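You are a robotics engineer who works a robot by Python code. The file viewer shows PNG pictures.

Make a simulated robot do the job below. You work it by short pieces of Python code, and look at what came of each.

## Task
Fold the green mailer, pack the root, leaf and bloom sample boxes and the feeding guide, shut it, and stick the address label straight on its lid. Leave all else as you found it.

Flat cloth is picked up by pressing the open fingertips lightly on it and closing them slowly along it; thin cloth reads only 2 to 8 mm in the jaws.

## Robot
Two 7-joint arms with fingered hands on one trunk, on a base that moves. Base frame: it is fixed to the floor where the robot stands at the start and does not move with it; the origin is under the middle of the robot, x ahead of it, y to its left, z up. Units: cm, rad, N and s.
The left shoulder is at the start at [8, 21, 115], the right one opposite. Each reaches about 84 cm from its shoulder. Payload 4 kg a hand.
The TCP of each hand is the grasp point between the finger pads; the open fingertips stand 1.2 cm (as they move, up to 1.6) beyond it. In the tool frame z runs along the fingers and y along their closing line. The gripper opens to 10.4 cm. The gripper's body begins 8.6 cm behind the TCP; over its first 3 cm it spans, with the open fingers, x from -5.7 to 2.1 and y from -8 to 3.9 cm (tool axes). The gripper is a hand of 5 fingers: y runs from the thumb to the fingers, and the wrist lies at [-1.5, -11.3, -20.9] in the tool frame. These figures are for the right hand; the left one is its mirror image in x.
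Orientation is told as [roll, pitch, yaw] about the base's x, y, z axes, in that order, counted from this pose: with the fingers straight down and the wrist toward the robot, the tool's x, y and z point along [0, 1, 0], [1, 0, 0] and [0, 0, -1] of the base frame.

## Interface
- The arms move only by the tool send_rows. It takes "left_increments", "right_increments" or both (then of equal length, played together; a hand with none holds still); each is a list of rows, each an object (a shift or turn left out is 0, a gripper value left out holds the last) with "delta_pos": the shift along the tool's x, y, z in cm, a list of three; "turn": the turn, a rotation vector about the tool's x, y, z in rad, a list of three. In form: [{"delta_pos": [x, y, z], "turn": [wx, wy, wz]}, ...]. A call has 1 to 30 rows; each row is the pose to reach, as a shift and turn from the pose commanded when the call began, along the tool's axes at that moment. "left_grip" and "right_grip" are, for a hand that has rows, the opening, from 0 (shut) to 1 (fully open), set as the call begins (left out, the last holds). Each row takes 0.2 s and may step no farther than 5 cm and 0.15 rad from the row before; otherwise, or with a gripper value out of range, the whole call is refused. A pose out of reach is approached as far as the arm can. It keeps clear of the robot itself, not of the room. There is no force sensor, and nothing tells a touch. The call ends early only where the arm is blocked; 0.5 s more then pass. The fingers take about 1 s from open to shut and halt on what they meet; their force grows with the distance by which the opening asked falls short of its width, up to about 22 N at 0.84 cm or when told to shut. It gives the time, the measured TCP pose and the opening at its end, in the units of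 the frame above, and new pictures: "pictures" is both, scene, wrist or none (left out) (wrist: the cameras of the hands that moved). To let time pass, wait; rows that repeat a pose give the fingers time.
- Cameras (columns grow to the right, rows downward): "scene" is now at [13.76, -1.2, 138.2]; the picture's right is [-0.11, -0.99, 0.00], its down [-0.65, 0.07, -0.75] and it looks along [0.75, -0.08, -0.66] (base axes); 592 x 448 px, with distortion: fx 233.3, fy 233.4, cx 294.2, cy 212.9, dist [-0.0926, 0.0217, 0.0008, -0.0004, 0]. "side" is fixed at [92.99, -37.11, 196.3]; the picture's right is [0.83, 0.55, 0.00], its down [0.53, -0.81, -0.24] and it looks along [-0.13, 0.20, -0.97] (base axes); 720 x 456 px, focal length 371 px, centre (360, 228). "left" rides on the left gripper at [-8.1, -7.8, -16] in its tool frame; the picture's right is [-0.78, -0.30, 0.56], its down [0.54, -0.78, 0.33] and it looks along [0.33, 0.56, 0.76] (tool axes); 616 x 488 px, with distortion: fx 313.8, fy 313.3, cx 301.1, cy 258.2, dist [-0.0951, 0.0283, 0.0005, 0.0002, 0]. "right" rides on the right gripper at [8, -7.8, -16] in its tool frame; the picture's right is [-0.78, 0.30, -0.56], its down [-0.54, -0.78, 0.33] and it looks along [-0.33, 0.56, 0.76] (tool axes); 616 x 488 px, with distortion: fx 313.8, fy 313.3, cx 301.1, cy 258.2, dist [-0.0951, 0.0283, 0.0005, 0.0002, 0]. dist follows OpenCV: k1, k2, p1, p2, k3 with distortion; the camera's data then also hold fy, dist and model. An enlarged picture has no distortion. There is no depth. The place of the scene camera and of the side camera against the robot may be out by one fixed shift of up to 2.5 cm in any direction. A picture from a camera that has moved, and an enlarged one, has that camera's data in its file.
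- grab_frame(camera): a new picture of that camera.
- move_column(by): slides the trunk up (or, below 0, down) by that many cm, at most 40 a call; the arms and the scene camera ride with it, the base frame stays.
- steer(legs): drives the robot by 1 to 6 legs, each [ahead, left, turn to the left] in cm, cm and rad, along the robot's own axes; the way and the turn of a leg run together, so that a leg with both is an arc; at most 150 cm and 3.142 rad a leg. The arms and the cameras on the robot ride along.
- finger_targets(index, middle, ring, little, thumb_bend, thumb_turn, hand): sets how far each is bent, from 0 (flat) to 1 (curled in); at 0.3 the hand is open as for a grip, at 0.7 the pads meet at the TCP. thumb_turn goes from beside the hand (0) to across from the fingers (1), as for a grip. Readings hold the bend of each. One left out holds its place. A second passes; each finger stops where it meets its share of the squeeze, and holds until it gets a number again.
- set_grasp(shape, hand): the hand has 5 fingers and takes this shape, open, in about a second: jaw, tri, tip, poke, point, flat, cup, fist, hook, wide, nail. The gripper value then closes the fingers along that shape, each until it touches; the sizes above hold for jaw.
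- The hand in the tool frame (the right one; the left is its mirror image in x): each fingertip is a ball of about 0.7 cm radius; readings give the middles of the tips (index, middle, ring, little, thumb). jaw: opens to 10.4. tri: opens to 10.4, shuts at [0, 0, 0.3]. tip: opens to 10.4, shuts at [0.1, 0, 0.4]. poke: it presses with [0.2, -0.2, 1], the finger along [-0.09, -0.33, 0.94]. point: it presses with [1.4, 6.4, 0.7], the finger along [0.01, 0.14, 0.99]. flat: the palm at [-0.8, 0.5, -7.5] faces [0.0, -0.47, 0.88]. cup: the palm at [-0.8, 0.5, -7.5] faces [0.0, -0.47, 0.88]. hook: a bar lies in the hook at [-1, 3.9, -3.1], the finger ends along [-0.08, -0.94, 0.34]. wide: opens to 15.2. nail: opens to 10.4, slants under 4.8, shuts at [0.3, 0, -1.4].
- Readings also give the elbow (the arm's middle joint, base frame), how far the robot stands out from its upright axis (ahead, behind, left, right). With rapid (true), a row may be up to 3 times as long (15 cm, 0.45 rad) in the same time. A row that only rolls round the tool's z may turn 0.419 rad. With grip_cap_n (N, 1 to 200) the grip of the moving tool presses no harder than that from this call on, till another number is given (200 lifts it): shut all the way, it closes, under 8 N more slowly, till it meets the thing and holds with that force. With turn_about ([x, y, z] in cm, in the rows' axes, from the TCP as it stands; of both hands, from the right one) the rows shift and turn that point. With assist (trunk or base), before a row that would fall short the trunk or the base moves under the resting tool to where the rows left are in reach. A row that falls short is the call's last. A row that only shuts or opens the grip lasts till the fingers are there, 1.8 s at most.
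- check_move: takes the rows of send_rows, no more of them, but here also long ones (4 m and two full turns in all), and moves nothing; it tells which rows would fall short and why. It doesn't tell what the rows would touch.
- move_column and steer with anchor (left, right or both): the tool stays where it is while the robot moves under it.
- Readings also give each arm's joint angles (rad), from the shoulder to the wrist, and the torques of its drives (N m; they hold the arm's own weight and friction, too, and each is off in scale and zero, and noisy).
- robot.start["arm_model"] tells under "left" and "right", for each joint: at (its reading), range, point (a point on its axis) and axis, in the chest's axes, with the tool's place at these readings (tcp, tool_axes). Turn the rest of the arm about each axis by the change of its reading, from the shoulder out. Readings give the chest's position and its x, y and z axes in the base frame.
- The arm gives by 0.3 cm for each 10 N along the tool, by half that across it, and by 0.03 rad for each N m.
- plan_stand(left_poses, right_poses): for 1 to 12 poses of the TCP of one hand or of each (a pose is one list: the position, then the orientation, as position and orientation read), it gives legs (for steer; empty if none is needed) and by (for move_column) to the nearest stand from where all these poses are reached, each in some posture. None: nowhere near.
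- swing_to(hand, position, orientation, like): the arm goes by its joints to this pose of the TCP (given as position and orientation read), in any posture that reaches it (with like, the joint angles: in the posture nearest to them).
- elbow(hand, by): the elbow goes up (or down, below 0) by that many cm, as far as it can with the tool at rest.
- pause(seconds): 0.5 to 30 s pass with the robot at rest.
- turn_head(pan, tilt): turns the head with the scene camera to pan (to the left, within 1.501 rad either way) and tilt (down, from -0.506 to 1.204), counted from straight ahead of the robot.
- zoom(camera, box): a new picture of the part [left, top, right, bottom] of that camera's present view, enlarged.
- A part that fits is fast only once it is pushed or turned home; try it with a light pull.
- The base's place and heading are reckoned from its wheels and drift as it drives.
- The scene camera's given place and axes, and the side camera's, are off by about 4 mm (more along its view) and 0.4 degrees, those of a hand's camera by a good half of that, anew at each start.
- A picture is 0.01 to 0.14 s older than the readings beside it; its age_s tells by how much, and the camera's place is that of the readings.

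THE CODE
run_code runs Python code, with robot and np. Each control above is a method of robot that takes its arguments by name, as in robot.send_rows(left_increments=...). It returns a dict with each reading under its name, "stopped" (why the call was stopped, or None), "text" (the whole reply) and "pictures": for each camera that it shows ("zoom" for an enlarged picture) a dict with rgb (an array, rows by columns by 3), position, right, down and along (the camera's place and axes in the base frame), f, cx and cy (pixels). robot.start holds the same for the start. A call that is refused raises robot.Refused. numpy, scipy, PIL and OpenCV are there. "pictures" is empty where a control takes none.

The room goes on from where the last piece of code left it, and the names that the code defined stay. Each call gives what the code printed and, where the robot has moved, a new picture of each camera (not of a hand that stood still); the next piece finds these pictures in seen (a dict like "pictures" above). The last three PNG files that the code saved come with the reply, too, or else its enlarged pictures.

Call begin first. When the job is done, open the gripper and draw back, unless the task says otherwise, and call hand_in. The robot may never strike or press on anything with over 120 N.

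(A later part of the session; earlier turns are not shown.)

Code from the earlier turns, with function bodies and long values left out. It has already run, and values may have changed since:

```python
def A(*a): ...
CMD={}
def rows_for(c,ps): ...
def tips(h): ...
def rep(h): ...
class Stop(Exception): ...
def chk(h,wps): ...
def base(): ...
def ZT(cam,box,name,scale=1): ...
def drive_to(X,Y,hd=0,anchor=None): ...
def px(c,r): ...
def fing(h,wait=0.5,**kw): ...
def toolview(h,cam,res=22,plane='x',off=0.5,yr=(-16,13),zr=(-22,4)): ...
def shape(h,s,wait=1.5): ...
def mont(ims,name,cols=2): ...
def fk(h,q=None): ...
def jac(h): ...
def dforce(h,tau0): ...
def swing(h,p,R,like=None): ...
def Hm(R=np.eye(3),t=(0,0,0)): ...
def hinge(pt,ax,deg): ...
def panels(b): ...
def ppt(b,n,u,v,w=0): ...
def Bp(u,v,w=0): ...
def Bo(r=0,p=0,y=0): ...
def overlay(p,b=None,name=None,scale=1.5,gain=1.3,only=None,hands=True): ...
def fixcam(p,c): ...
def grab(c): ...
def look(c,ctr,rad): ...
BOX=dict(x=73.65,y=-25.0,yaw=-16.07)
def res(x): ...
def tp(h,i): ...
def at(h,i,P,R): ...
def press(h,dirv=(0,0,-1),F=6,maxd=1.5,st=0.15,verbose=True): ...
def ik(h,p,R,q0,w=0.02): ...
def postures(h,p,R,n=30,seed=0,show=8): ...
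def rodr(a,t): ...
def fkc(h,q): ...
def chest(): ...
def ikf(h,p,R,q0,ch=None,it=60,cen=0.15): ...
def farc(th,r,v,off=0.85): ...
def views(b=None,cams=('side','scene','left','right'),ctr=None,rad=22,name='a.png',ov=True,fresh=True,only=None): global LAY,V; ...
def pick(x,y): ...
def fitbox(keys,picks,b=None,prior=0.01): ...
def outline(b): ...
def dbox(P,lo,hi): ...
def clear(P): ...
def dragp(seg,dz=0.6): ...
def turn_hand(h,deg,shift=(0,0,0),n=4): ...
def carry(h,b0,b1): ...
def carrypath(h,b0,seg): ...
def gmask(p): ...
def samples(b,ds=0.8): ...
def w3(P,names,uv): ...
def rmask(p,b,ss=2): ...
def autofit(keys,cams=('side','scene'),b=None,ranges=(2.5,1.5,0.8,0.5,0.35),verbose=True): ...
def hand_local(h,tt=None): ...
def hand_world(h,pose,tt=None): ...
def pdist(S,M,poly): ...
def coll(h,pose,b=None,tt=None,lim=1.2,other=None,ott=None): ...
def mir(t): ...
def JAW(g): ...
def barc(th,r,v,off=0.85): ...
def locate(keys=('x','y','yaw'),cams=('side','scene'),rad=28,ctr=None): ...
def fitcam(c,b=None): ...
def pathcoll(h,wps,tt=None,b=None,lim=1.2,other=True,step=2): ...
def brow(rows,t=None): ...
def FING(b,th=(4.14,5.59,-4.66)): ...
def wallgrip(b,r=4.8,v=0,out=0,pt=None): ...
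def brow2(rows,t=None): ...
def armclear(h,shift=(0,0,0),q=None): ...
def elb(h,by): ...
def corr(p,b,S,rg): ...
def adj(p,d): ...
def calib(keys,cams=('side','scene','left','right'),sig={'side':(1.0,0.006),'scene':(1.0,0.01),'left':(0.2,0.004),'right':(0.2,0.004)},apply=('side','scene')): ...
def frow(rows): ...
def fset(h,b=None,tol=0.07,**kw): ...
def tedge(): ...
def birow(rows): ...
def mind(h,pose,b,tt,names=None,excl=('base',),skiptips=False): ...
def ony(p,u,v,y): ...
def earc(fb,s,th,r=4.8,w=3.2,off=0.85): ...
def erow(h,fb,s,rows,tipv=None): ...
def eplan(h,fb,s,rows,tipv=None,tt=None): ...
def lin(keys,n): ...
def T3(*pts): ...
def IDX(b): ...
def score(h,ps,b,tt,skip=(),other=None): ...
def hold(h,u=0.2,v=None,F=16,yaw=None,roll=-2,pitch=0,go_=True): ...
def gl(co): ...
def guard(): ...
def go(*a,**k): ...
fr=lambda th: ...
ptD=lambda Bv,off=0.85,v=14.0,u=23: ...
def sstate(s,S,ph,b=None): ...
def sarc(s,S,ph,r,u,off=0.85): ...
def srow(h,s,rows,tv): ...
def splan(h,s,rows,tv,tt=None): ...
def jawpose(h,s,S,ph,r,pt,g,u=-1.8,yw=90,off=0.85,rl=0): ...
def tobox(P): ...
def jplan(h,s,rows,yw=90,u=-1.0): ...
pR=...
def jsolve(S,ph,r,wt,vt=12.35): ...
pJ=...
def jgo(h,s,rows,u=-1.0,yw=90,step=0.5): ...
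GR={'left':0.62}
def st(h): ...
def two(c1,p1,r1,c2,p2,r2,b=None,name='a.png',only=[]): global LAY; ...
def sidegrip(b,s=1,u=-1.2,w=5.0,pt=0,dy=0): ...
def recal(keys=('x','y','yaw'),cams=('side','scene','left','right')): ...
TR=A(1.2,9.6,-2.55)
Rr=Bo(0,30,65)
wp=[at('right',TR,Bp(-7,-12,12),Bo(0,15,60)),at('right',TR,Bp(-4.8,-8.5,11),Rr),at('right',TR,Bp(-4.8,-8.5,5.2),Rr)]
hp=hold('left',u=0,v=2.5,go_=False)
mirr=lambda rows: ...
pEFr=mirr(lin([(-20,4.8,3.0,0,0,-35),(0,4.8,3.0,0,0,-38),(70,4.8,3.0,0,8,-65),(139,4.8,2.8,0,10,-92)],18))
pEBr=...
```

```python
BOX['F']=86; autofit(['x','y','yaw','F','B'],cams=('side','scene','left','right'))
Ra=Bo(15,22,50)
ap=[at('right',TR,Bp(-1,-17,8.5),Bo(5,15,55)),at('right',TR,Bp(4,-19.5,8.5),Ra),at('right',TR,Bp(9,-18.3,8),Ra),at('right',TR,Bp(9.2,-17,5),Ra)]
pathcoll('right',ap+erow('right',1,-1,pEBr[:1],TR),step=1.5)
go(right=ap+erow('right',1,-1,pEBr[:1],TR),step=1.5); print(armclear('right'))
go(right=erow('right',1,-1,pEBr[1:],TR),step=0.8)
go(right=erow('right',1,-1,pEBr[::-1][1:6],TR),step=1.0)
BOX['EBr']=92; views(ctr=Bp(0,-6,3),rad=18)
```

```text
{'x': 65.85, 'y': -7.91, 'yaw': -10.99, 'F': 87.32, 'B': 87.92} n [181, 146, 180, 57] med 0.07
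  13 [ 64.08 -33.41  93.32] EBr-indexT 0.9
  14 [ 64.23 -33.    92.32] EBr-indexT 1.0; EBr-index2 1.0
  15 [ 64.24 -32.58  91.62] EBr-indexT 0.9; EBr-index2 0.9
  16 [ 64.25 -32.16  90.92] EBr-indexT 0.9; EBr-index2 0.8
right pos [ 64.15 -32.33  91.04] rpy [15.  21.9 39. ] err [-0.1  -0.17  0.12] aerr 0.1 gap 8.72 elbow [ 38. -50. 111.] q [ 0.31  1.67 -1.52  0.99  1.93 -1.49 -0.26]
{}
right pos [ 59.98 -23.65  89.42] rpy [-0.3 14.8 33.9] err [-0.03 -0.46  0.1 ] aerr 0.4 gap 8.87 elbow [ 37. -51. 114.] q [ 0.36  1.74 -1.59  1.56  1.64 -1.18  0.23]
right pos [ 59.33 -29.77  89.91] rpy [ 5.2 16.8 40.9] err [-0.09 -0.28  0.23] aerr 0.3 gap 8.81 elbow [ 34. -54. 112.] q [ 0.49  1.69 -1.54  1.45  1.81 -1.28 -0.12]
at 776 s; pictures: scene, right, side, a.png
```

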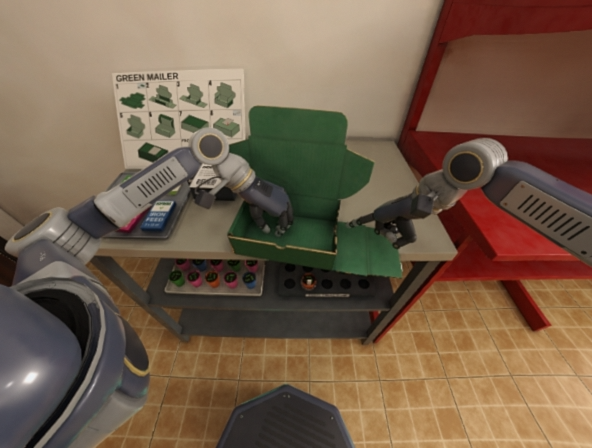

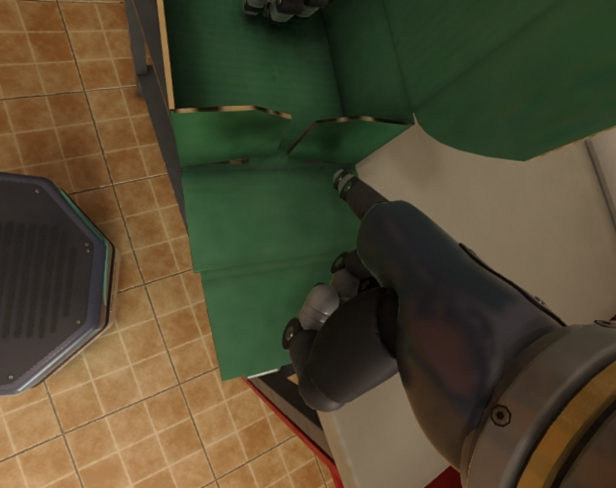

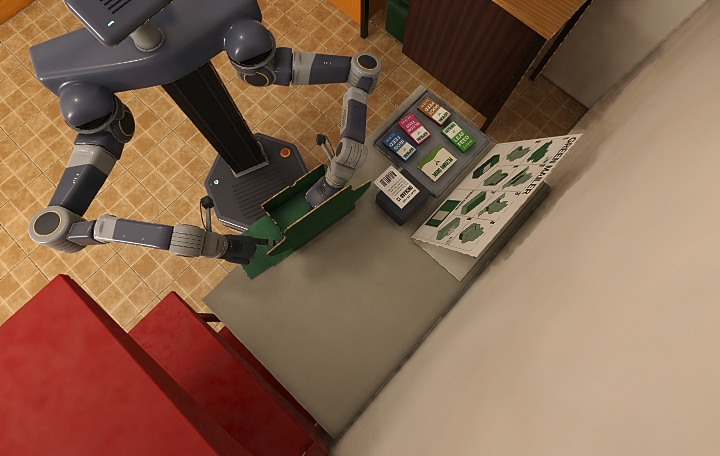

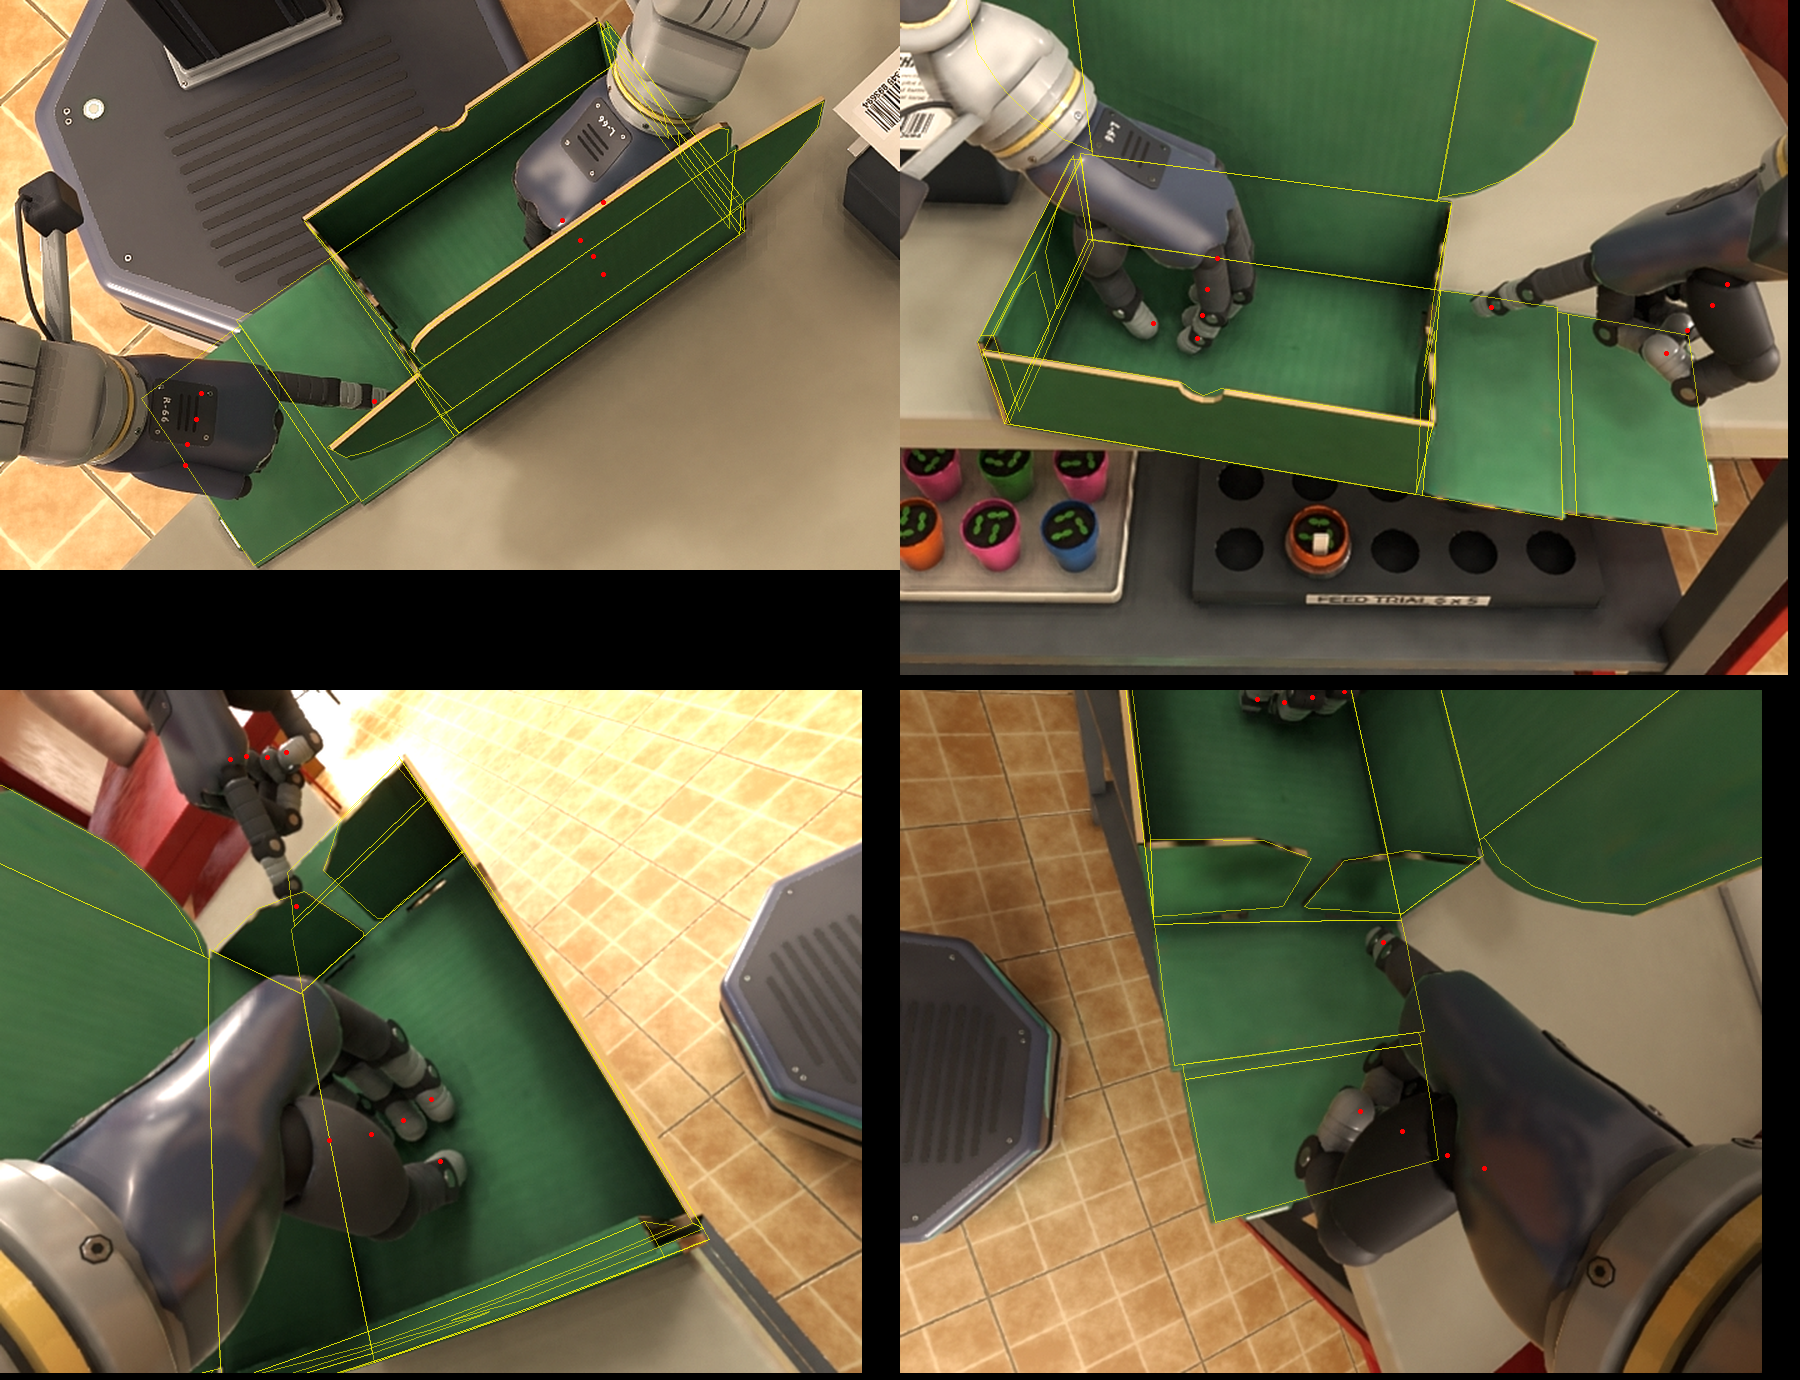

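```python
pSr=mirr(lin([(0,0,0,4.5,-4.3,2.5,0,-50,-55),(1,0,0,4.5,-4.3,0.85,0,-50,-55),(2,10,10,4.5,-4.2,0.85,0,-49,-55),(4,35,20,4.5,-3.2,0.85,0,-42,-55),(6,62,24,4.6,-2.5,0.85,0,-32,-58),(8,89,28,4.8,-2,0.85,0,-20,-62),(10,89,62,4.8,-2,0.85,0,-5,-65),(13,89,104,4.4,-2,0.85,0,10,-68),(16,89,130,4.5,-2,0.85,0,23,-70)],1))
ap=[at('right',TR,Bp(2,-18,9),Bo(0,10,52)),at('right',TR,Bp(-10.5,-24,8),Bo(0,-25,55)),at('right',TR,Bp(-10.5,-24,-2.5),Bo(0,-50,55))]
pathcoll('right',ap+srow('right',-1,pSr[:1],TR))
splan('right',-1,pSr,TR)
print(chk('right',ap+srow('right',-1,pSr,TR)))
```

```text
20 [ 53.37 -33.96  74.81] Ir-index2 1.1
  21 [ 54.9  -34.2   74.81] Ir-index2 1.0
(0.0, 0.0) [ 54.9  -34.2   74.81] ik 0.0 m0.62 [ 15. -34.  79.] Ir-index2 1.0 {}
(0.0, 0.0) [ 54.9  -34.2   76.46] ik 0.0 m0.54 [ 16. -33.  79.] Ir-indexT -0.2; Ir-index2 -0.6 {}
(10.0, 10.0) [ 54.91 -34.22  79.54] ik 0.0 m0.54 [ 16. -33.  79.] Ir-indexT -0.2; Ir-index2 -0.1 {}
(22.5, 15.0) [ 55.19 -33.77  82.8 ] ik 0.0 m0.57 [ 17. -34.  79.] Ir-indexT -0.2; Ir-index2 0.1 {}
(35.0, 20.0) [ 55.63 -32.59  85.75] ik 0.0 m0.63 [ 17. -37.  79.] Ir-indexT -0.2; Ir-index2 0.3 {}
(48.5, 22.0) [ 56.02 -31.07  88.41] ik 0.0 m0.72 [ 17. -42.  82.] Ir-indexT -0.1; Ir-index2 0.5 {}
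(62.0, 24.0) [ 56.57 -29.07  90.52] ik 0.0 m0.69 [ 19. -48.  85.] Ir-indexT -0.1; Ir-index2 0.7 {}
(75.5, 26.0) [ 57.12 -26.84  92.15] ik 0.0 m0.69 [ 22. -52.  90.] Ir-indexT -0.0; Ir-index2 0.8 {}
(89.0, 28.0) [ 57.79 -24.43  93.06] ik 0.0 m0.72 [ 26. -53.  94.] Ir-indexT 0.0; Ir-index2 0.9 {}
(89.0, 45.0) [ 57.83 -23.69  93.53] ik 0.0 m0.77 [ 29. -54.  98.] Ir-indexT 0.0; Ir-index2 1.0 {}
(89.0, 62.0) [ 57.95 -23.09  93.7 ] ik 0.0 m0.73 [ 32. -54. 101.] Ir-indexT 0.1; Ir-index2 1.0 {}
(89.0, 76.0) [ 58.06 -22.82  93.44] ik 0.0 m0.68 [ 33. -53. 103.] Ir-indexT 0.1; Ir-index2 1.1 {}
(89.0, 90.0) [ 58.16 -22.77  93.13] ik 0.0 m0.64 [ 35. -52. 105.] Ir-indexT 0.2; Ir-index2 1.0 {}
(89.0, 104.0) [ 58.26 -22.91  92.83] ik 0.0 m0.59 [ 36. -51. 106.] Ir-indexT 0.2; Ir-index2 1.0 {}
(89.0, 112.67) [ 58.34 -23.01  92.86] ik 0.0 m0.54 [ 37. -50. 108.] Ir-indexT 0.2; Ir-index2 1.0 {}
(89.0, 121.33) [ 58.43 -23.15  92.89] ik 0.0 m0.50 [ 38. -49. 109.] Ir-indexT 0.2; Ir-index2 0.9 {}
(89.0, 130.0) [ 58.53 -23.36  92.94] ik 0.0 m0.46 [ 39. -48. 110.] Ir-indexT 0.2; Ir-index2 0.9 {}
every row is in reach
right fingertips at the last pose, as now bent (base frame): [[59.1, -25.0, 91.6], [55.0, -32.9, 97.5], [56.2, -33.9, 98.3], [57.3, -34.6, 99.0], [53.8, -32.0, 96.9]]
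at 776 s; pictures: scene, side
```

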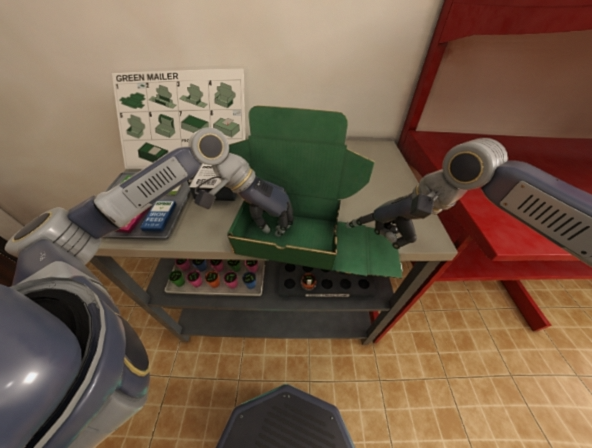

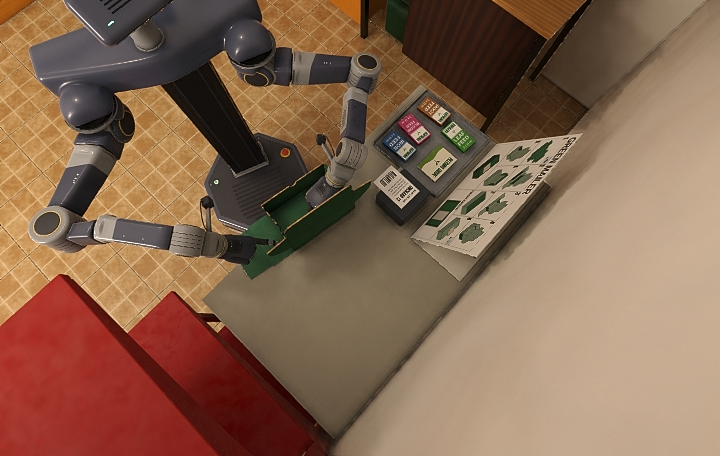

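```python
go(right=ap+srow('right',-1,pSr[:1],TR),step=2); print(armclear('right'))
go(right=srow('right',-1,pSr[1:11],TR),step=0.85)
BOX.update(Sr=89,Ir=58); views(ctr=Bp(0,-8,4),rad=16)
```

```text
right pos [ 54.79 -34.58  75.01] rpy [ -0.2 -50.1  44.1] err [-0.11 -0.38  0.2 ] aerr 0.2 gap 8.83 elbow [ 10. -44.  83.] q [ 1.45  0.57 -1.65  1.42  2.19 -1.06 -1.74]
{}
right pos [ 57.77 -23.45  93.81] rpy [-0.2 -5.3 54.2] err [-0.19 -0.36  0.11] aerr 0.4 gap 8.66 elbow [ 30. -56. 113.] q [ 0.65  1.73 -1.5   1.73  1.95 -0.9  -0.32]
at 789 s; pictures: scene, right, side, a.png
```

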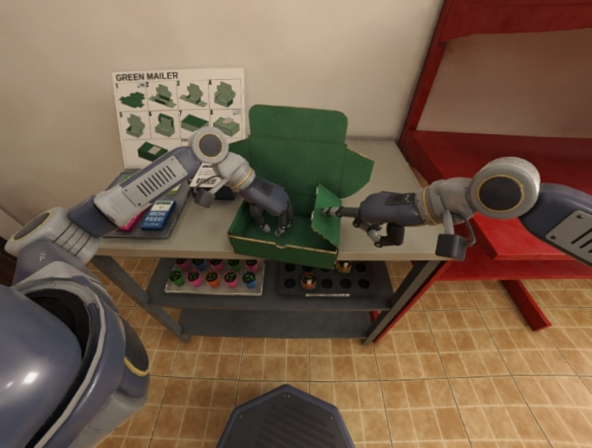

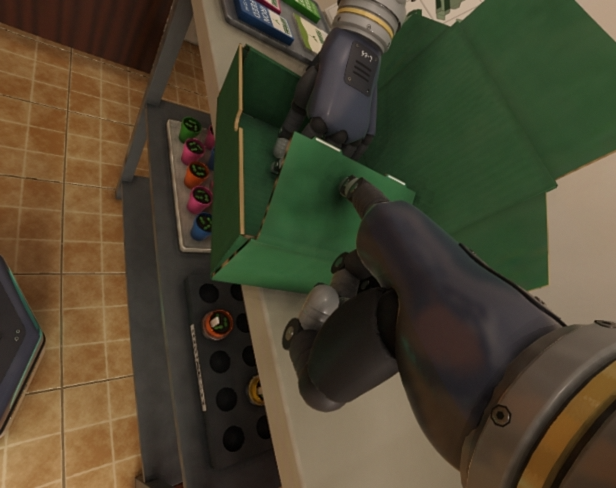

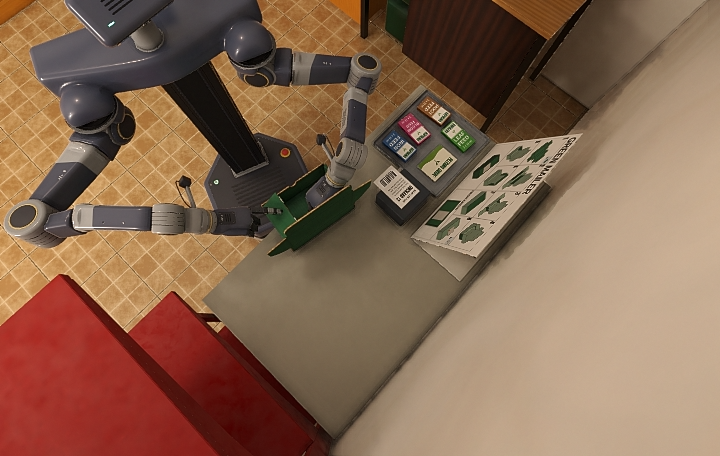

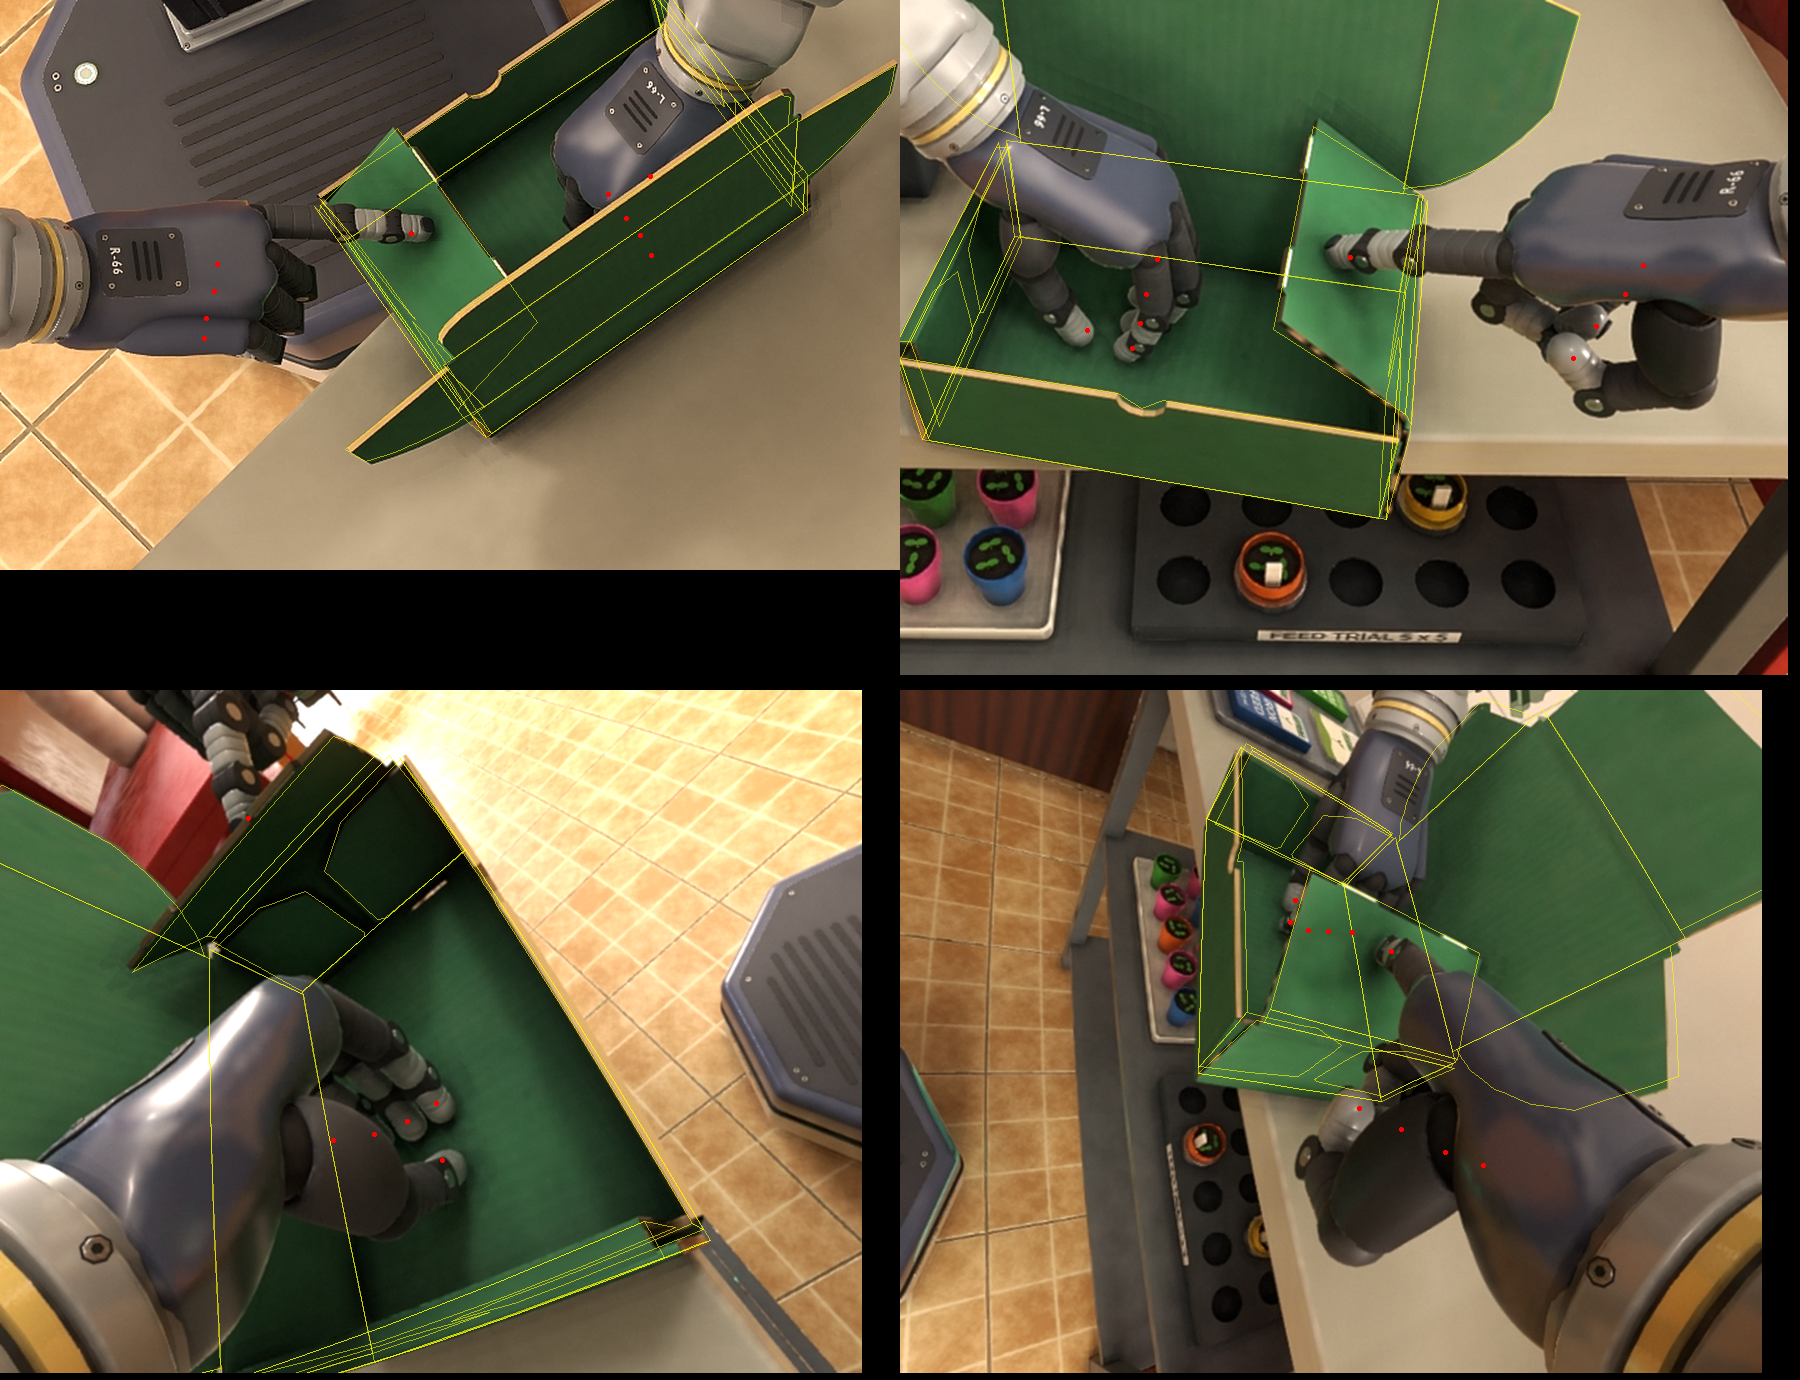

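```python
go(right=srow('right',-1,pSr[11:],TR),step=0.6)
views(sstate(-1,89,126),ctr=Bp(0,-8,4),rad=16,name='b.png')
go(right=srow('right',-1,mirr(pR)[1:],TR),step=0.8)
go(right=at('right',TR,Bp(-3,-21,15),Bo(0,-30,85)),step=1.5); print(armclear('right'))
shape('right','jaw'); go(right=CMD['right'],rg=0.62,cap=200); GR['right']=0.62
BOX.update(Sr=65,Ir=80); views(ctr=Bp(0,-10,5),rad=16); autofit(['Sr','Ir'],cams=('side','scene','left','right')); views(fresh=False)
jplan('right',-1,pJ)
```

```text
right pos [ 58.54 -23.45  93.14] rpy [-0.3 22.9 58.8] err [ 0.   -0.08  0.2 ] aerr 0.3 gap 8.77 elbow [ 38. -48. 118.] q [ 0.26  1.91 -1.65  1.41  1.98 -1.31 -0.3 ]
right pos [ 56.94 -31.82  91.77] rpy [ -0.1 -18.2  57. ] err [-0.21 -0.16  0.27] aerr 0.2 gap 8.59 elbow [ 21. -58. 103.] q [ 0.94  1.41 -1.42  1.68  2.08 -1.   -0.83]
right pos [ 57.79 -35.24  94.37] rpy [ -0.3 -30.1  74.1] err [-0.33 -0.19  0.08] aerr 0.3 gap 8.59 elbow [ 25. -57. 100.] q [ 0.83  1.32 -1.26  1.29  2.35 -1.41 -1.27]
{}
right pos [ 57.75 -35.21  94.35] rpy [ -0.3 -30.1  74.2] err [-0.36 -0.16  0.06] aerr 0.3 gap 6.27 elbow [ 24. -57. 100.] q [ 0.83  1.31 -1.26  1.29  2.35 -1.41 -1.27]
{'Sr': 63.99, 'Ir': 77.98} n [173, 155, 99, 140] med 0.07
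(60, 74, 4.8, -45, 0.62) tip [ -1.8 -12.2  10.9] th [ -1.2 -17.8   5.4] ik 0.0 m0.59 [ 31. -47.  90.] Ir-middleT 0.0; Ir-middle2 0.5 {'shelf': 3.5}
(75, 80, 4.8, -40, 0.62) tip [-1.9 -9.  10.3] th [ -1.3 -15.1   5.3] ik 0.0 m0.65 [ 33. -47.  91.] Ir-middleT 0.0; Ir-middle2 0.6 {'shelf': 6.0}
(89, 85, 4.8, -30, 0.62) tip [-1.9 -6.4  9. ] th [ -1.3 -13.3   5.1] ik 0.0 m0.70 [ 35. -47.  94.] Ir-middleT 0.0 {}
(89.5, 100, 4.8, -24.9, 0.527) tip [-1.8 -6.1  7.6] th [ -1.2 -12.4   4.8] ik 0.0 m0.71 [ 36. -48.  95.] Sr-thumbT 0.1; Ir-middleT 0.0 {}
(89.5, 115, 4.8, -15.2, 0.478) tip [-1.9 -6.2  6.3] th [ -1.3 -12.4   4.7] ik 0.0 m0.69 [ 37. -48.  98.] Sr-thumbT 0.1; Sr-thumb2 0.6; Ir-middleT 0.0 {}
(89.5, 130, 4.8, -6.0, 0.418) tip [-1.8 -6.6  5. ] th [ -1.2 -12.4   4.5] ik 0.0 m0.65 [ 39. -47. 101.] Sr-thumbT 0.1; Sr-thumb2 0.5; Ir-middleT 0.0 {}
(89.5, 143, 4.8, 0.7, 0.355) tip [-1.9 -7.3  4.1] th [ -1.3 -12.3   4.2] ik 0.0 m0.62 [ 40. -47. 103.] Sr-thumbT 0.0; Sr-thumb2 0.4; Ir-middleT 0.0 {}
(89.5, 155, 4.7, 5.6, 0.282) tip [-1.9 -8.   3.4] th [ -1.3 -12.3   3.9] ik 0.0 m0.59 [ 41. -46. 104.] Sr-thumbT 0.0; Sr-thumb2 0.4; Ir-middleT 0.0 {}
(89.5, 165, 4.6, 8.1, 0.213) tip [-1.9 -8.8  3. ] th [ -1.3 -12.3   3.6] ik 0.0 m0.58 [ 41. -46. 105.] Sr-thumbT 0.0; Sr-thumb2 0.3; Ir-middleT 0.0 {}
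(89.5, 174, 4.4, 8.6, 0.145) tip [-1.8 -9.5  2.9] th [ -1.2 -12.3   3.4] ik 0.0 m0.57 [ 41. -46. 105.] Sr-thumbT 0.0; Sr-thumb2 0.3; Ir-middleT 0.0 {}
at 801 s; pictures: scene, right, side, b.png, a.png
```

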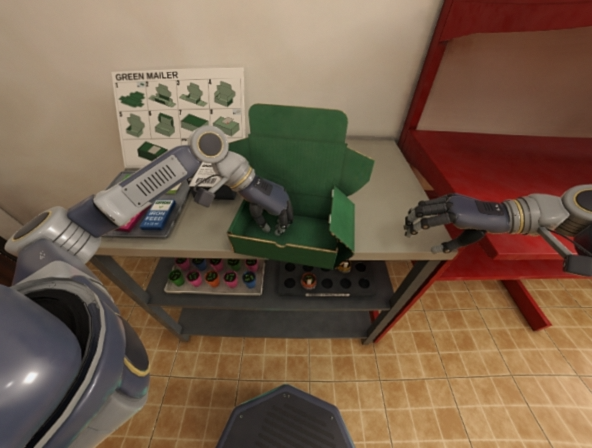

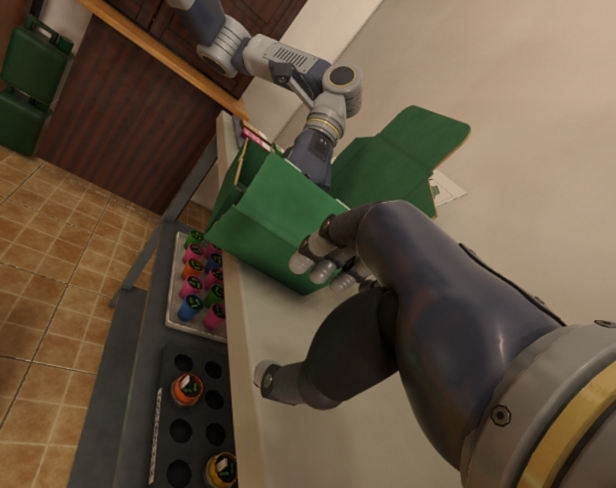

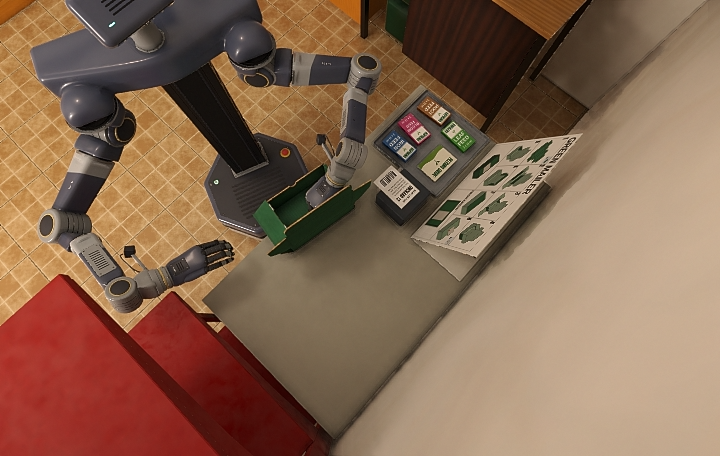

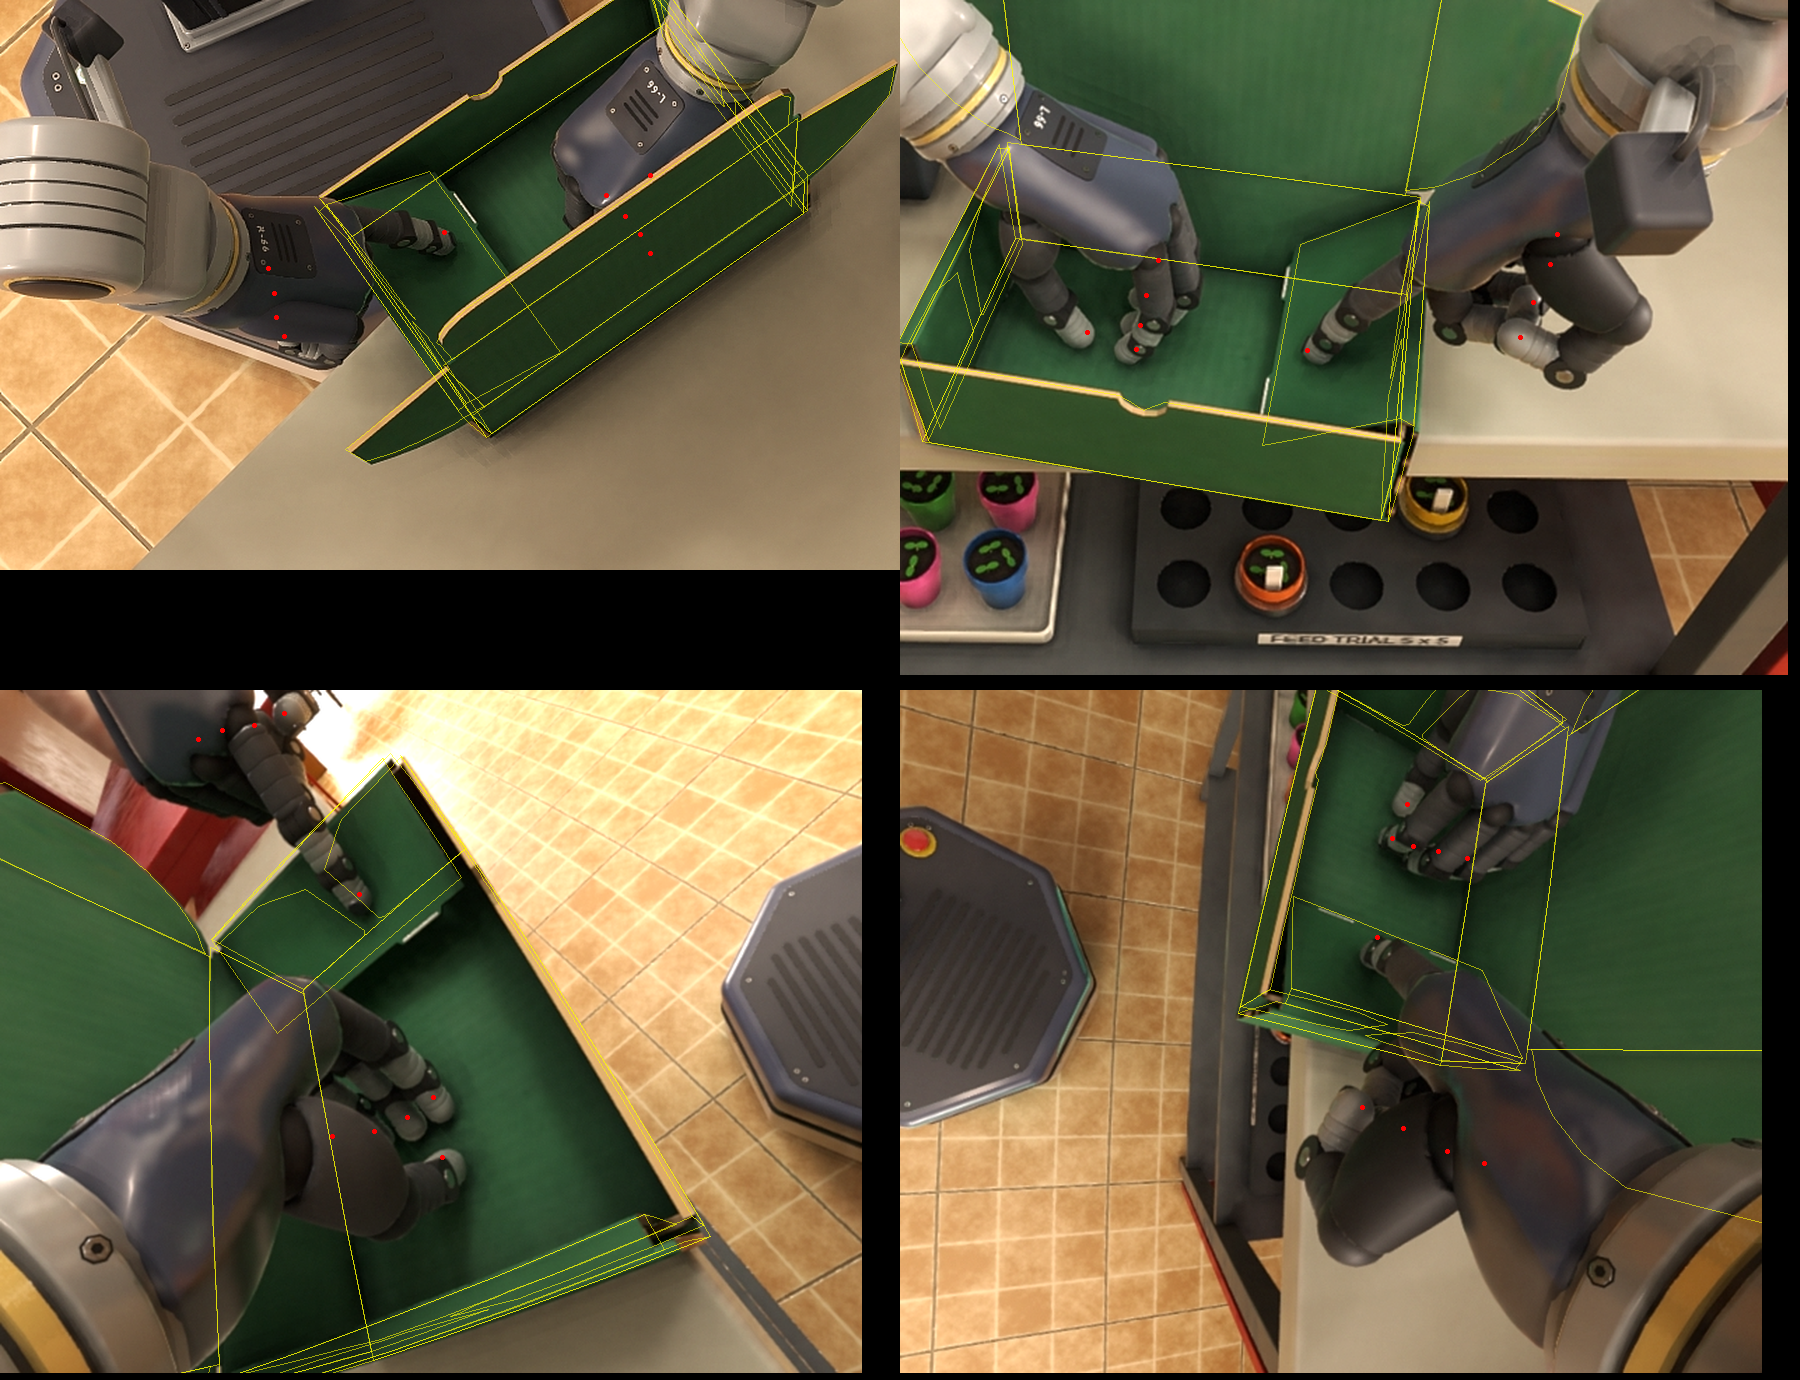

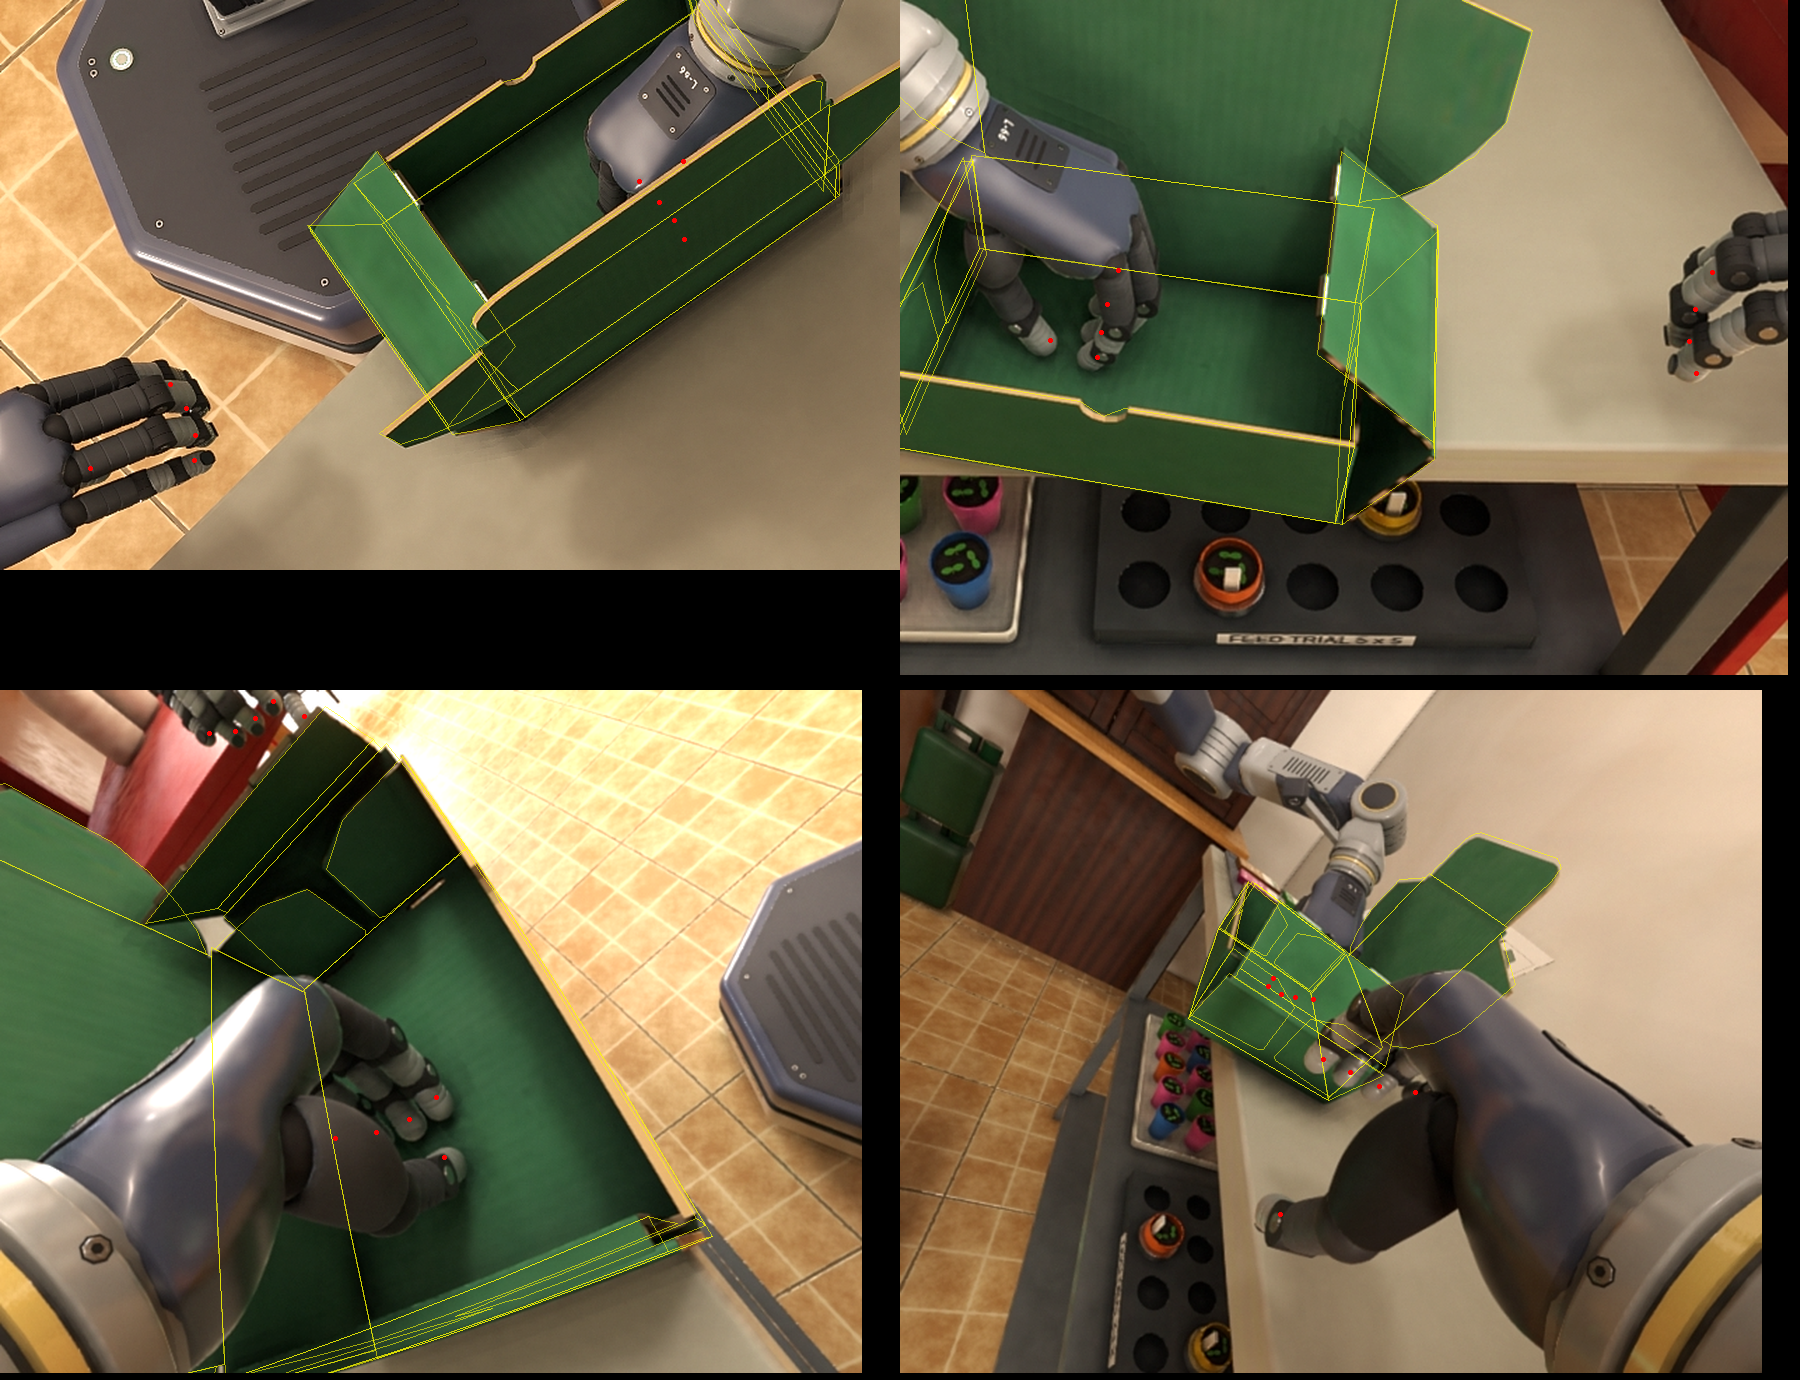

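```python
pJ2=[(62,76,4.8,-36,0.62),(75,80,4.8,-34,0.62),(89,85,4.8,-29,0.62)]+[jsolve(89.5,ph,r,wt) for ph,r,wt in[(100,4.9,4.7),(115,5.0,4.5),(130,5.0,4.2),(143,5.0,3.9),(155,5.0,3.6),(165,4.9,3.3),(174,4.8,3.1)]]
ps,tt=jawpose('right',-1,62,76,4.8,-36,0.62,-1.0,90,off=2.5)
pathcoll('right',[ps]); go(right=ps,step=1.5); print(armclear('right'))
jgo('right',-1,pJ2)
go(right=CMD['right'],rg=0.0,quiet=True); st('right')
two('left',Bp(-2,-9.5,1.5),6,'scene',Bp(0,-10,3),7)
```

```text
right pos [ 61.33 -23.68  96.57] rpy [  0.1 -36.2  78.7] err [-0.21 -0.14  0.24] aerr 0.3 gap 6.34 elbow [ 31. -54.  99.] q [ 0.58  1.29 -1.24  1.31  2.37 -1.24 -1.2 ]
{}
(62, 76) gap 6.34 want 6.4 tips [[-1.9, -11.9, 10.9], [-0.2, -12.0, 10.9], [-1.4, -18.3, 6.3]]
(75, 80) gap 6.33 want 6.4 tips [[-1.9, -9.3, 10.3], [-0.2, -9.3, 10.4], [-1.3, -15.9, 5.9]]
(89, 85) gap 6.33 want 6.4 tips [[-1.9, -7.0, 9.2], [-0.2, -6.9, 9.2], [-1.3, -13.9, 5.5]]
(89.5, 100) gap 4.68 want 5.6 tips [[-2.0, -6.8, 7.6], [-0.3, -6.8, 7.7], [-1.4, -12.3, 5.3]]
(89.5, 115) gap 5.17 want 5.1 tips [[-2.0, -6.4, 6.2], [-0.2, -6.4, 6.3], [-1.4, -12.9, 4.7]]
(89.5, 130) gap 4.21 want 4.5 tips [[-1.9, -7.0, 4.9], [-0.2, -6.9, 5.0], [-1.3, -12.5, 4.5]]
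(89.5, 143) gap 3.73 want 3.8 tips [[-1.9, -7.7, 4.1], [-0.2, -7.4, 4.1], [-1.3, -12.5, 4.2]]
(89.5, 155) gap 3.1 want 3.1 tips [[-2.0, -8.4, 3.2], [-0.3, -8.4, 3.3], [-1.4, -12.4, 3.7]]
(89.5, 165) gap 2.45 want 2.3 tips [[-1.8, -8.9, 3.0], [-0.2, -8.8, 3.1], [-1.3, -12.4, 3.7]]
(89.5, 174) gap 2.17 want 1.6 tips [[-1.8, -9.0, 3.1], [-0.2, -8.9, 3.0], [-1.3, -12.3, 3.8]]
gap 2.11 tips [[-1.9, -9.2, 3.1], [-0.2, -9.0, 3.0], [1.3, -9.0, 3.5], [-1.3, -12.4, 3.8]]
at 816 s; pictures: scene, right, side, a.png
```

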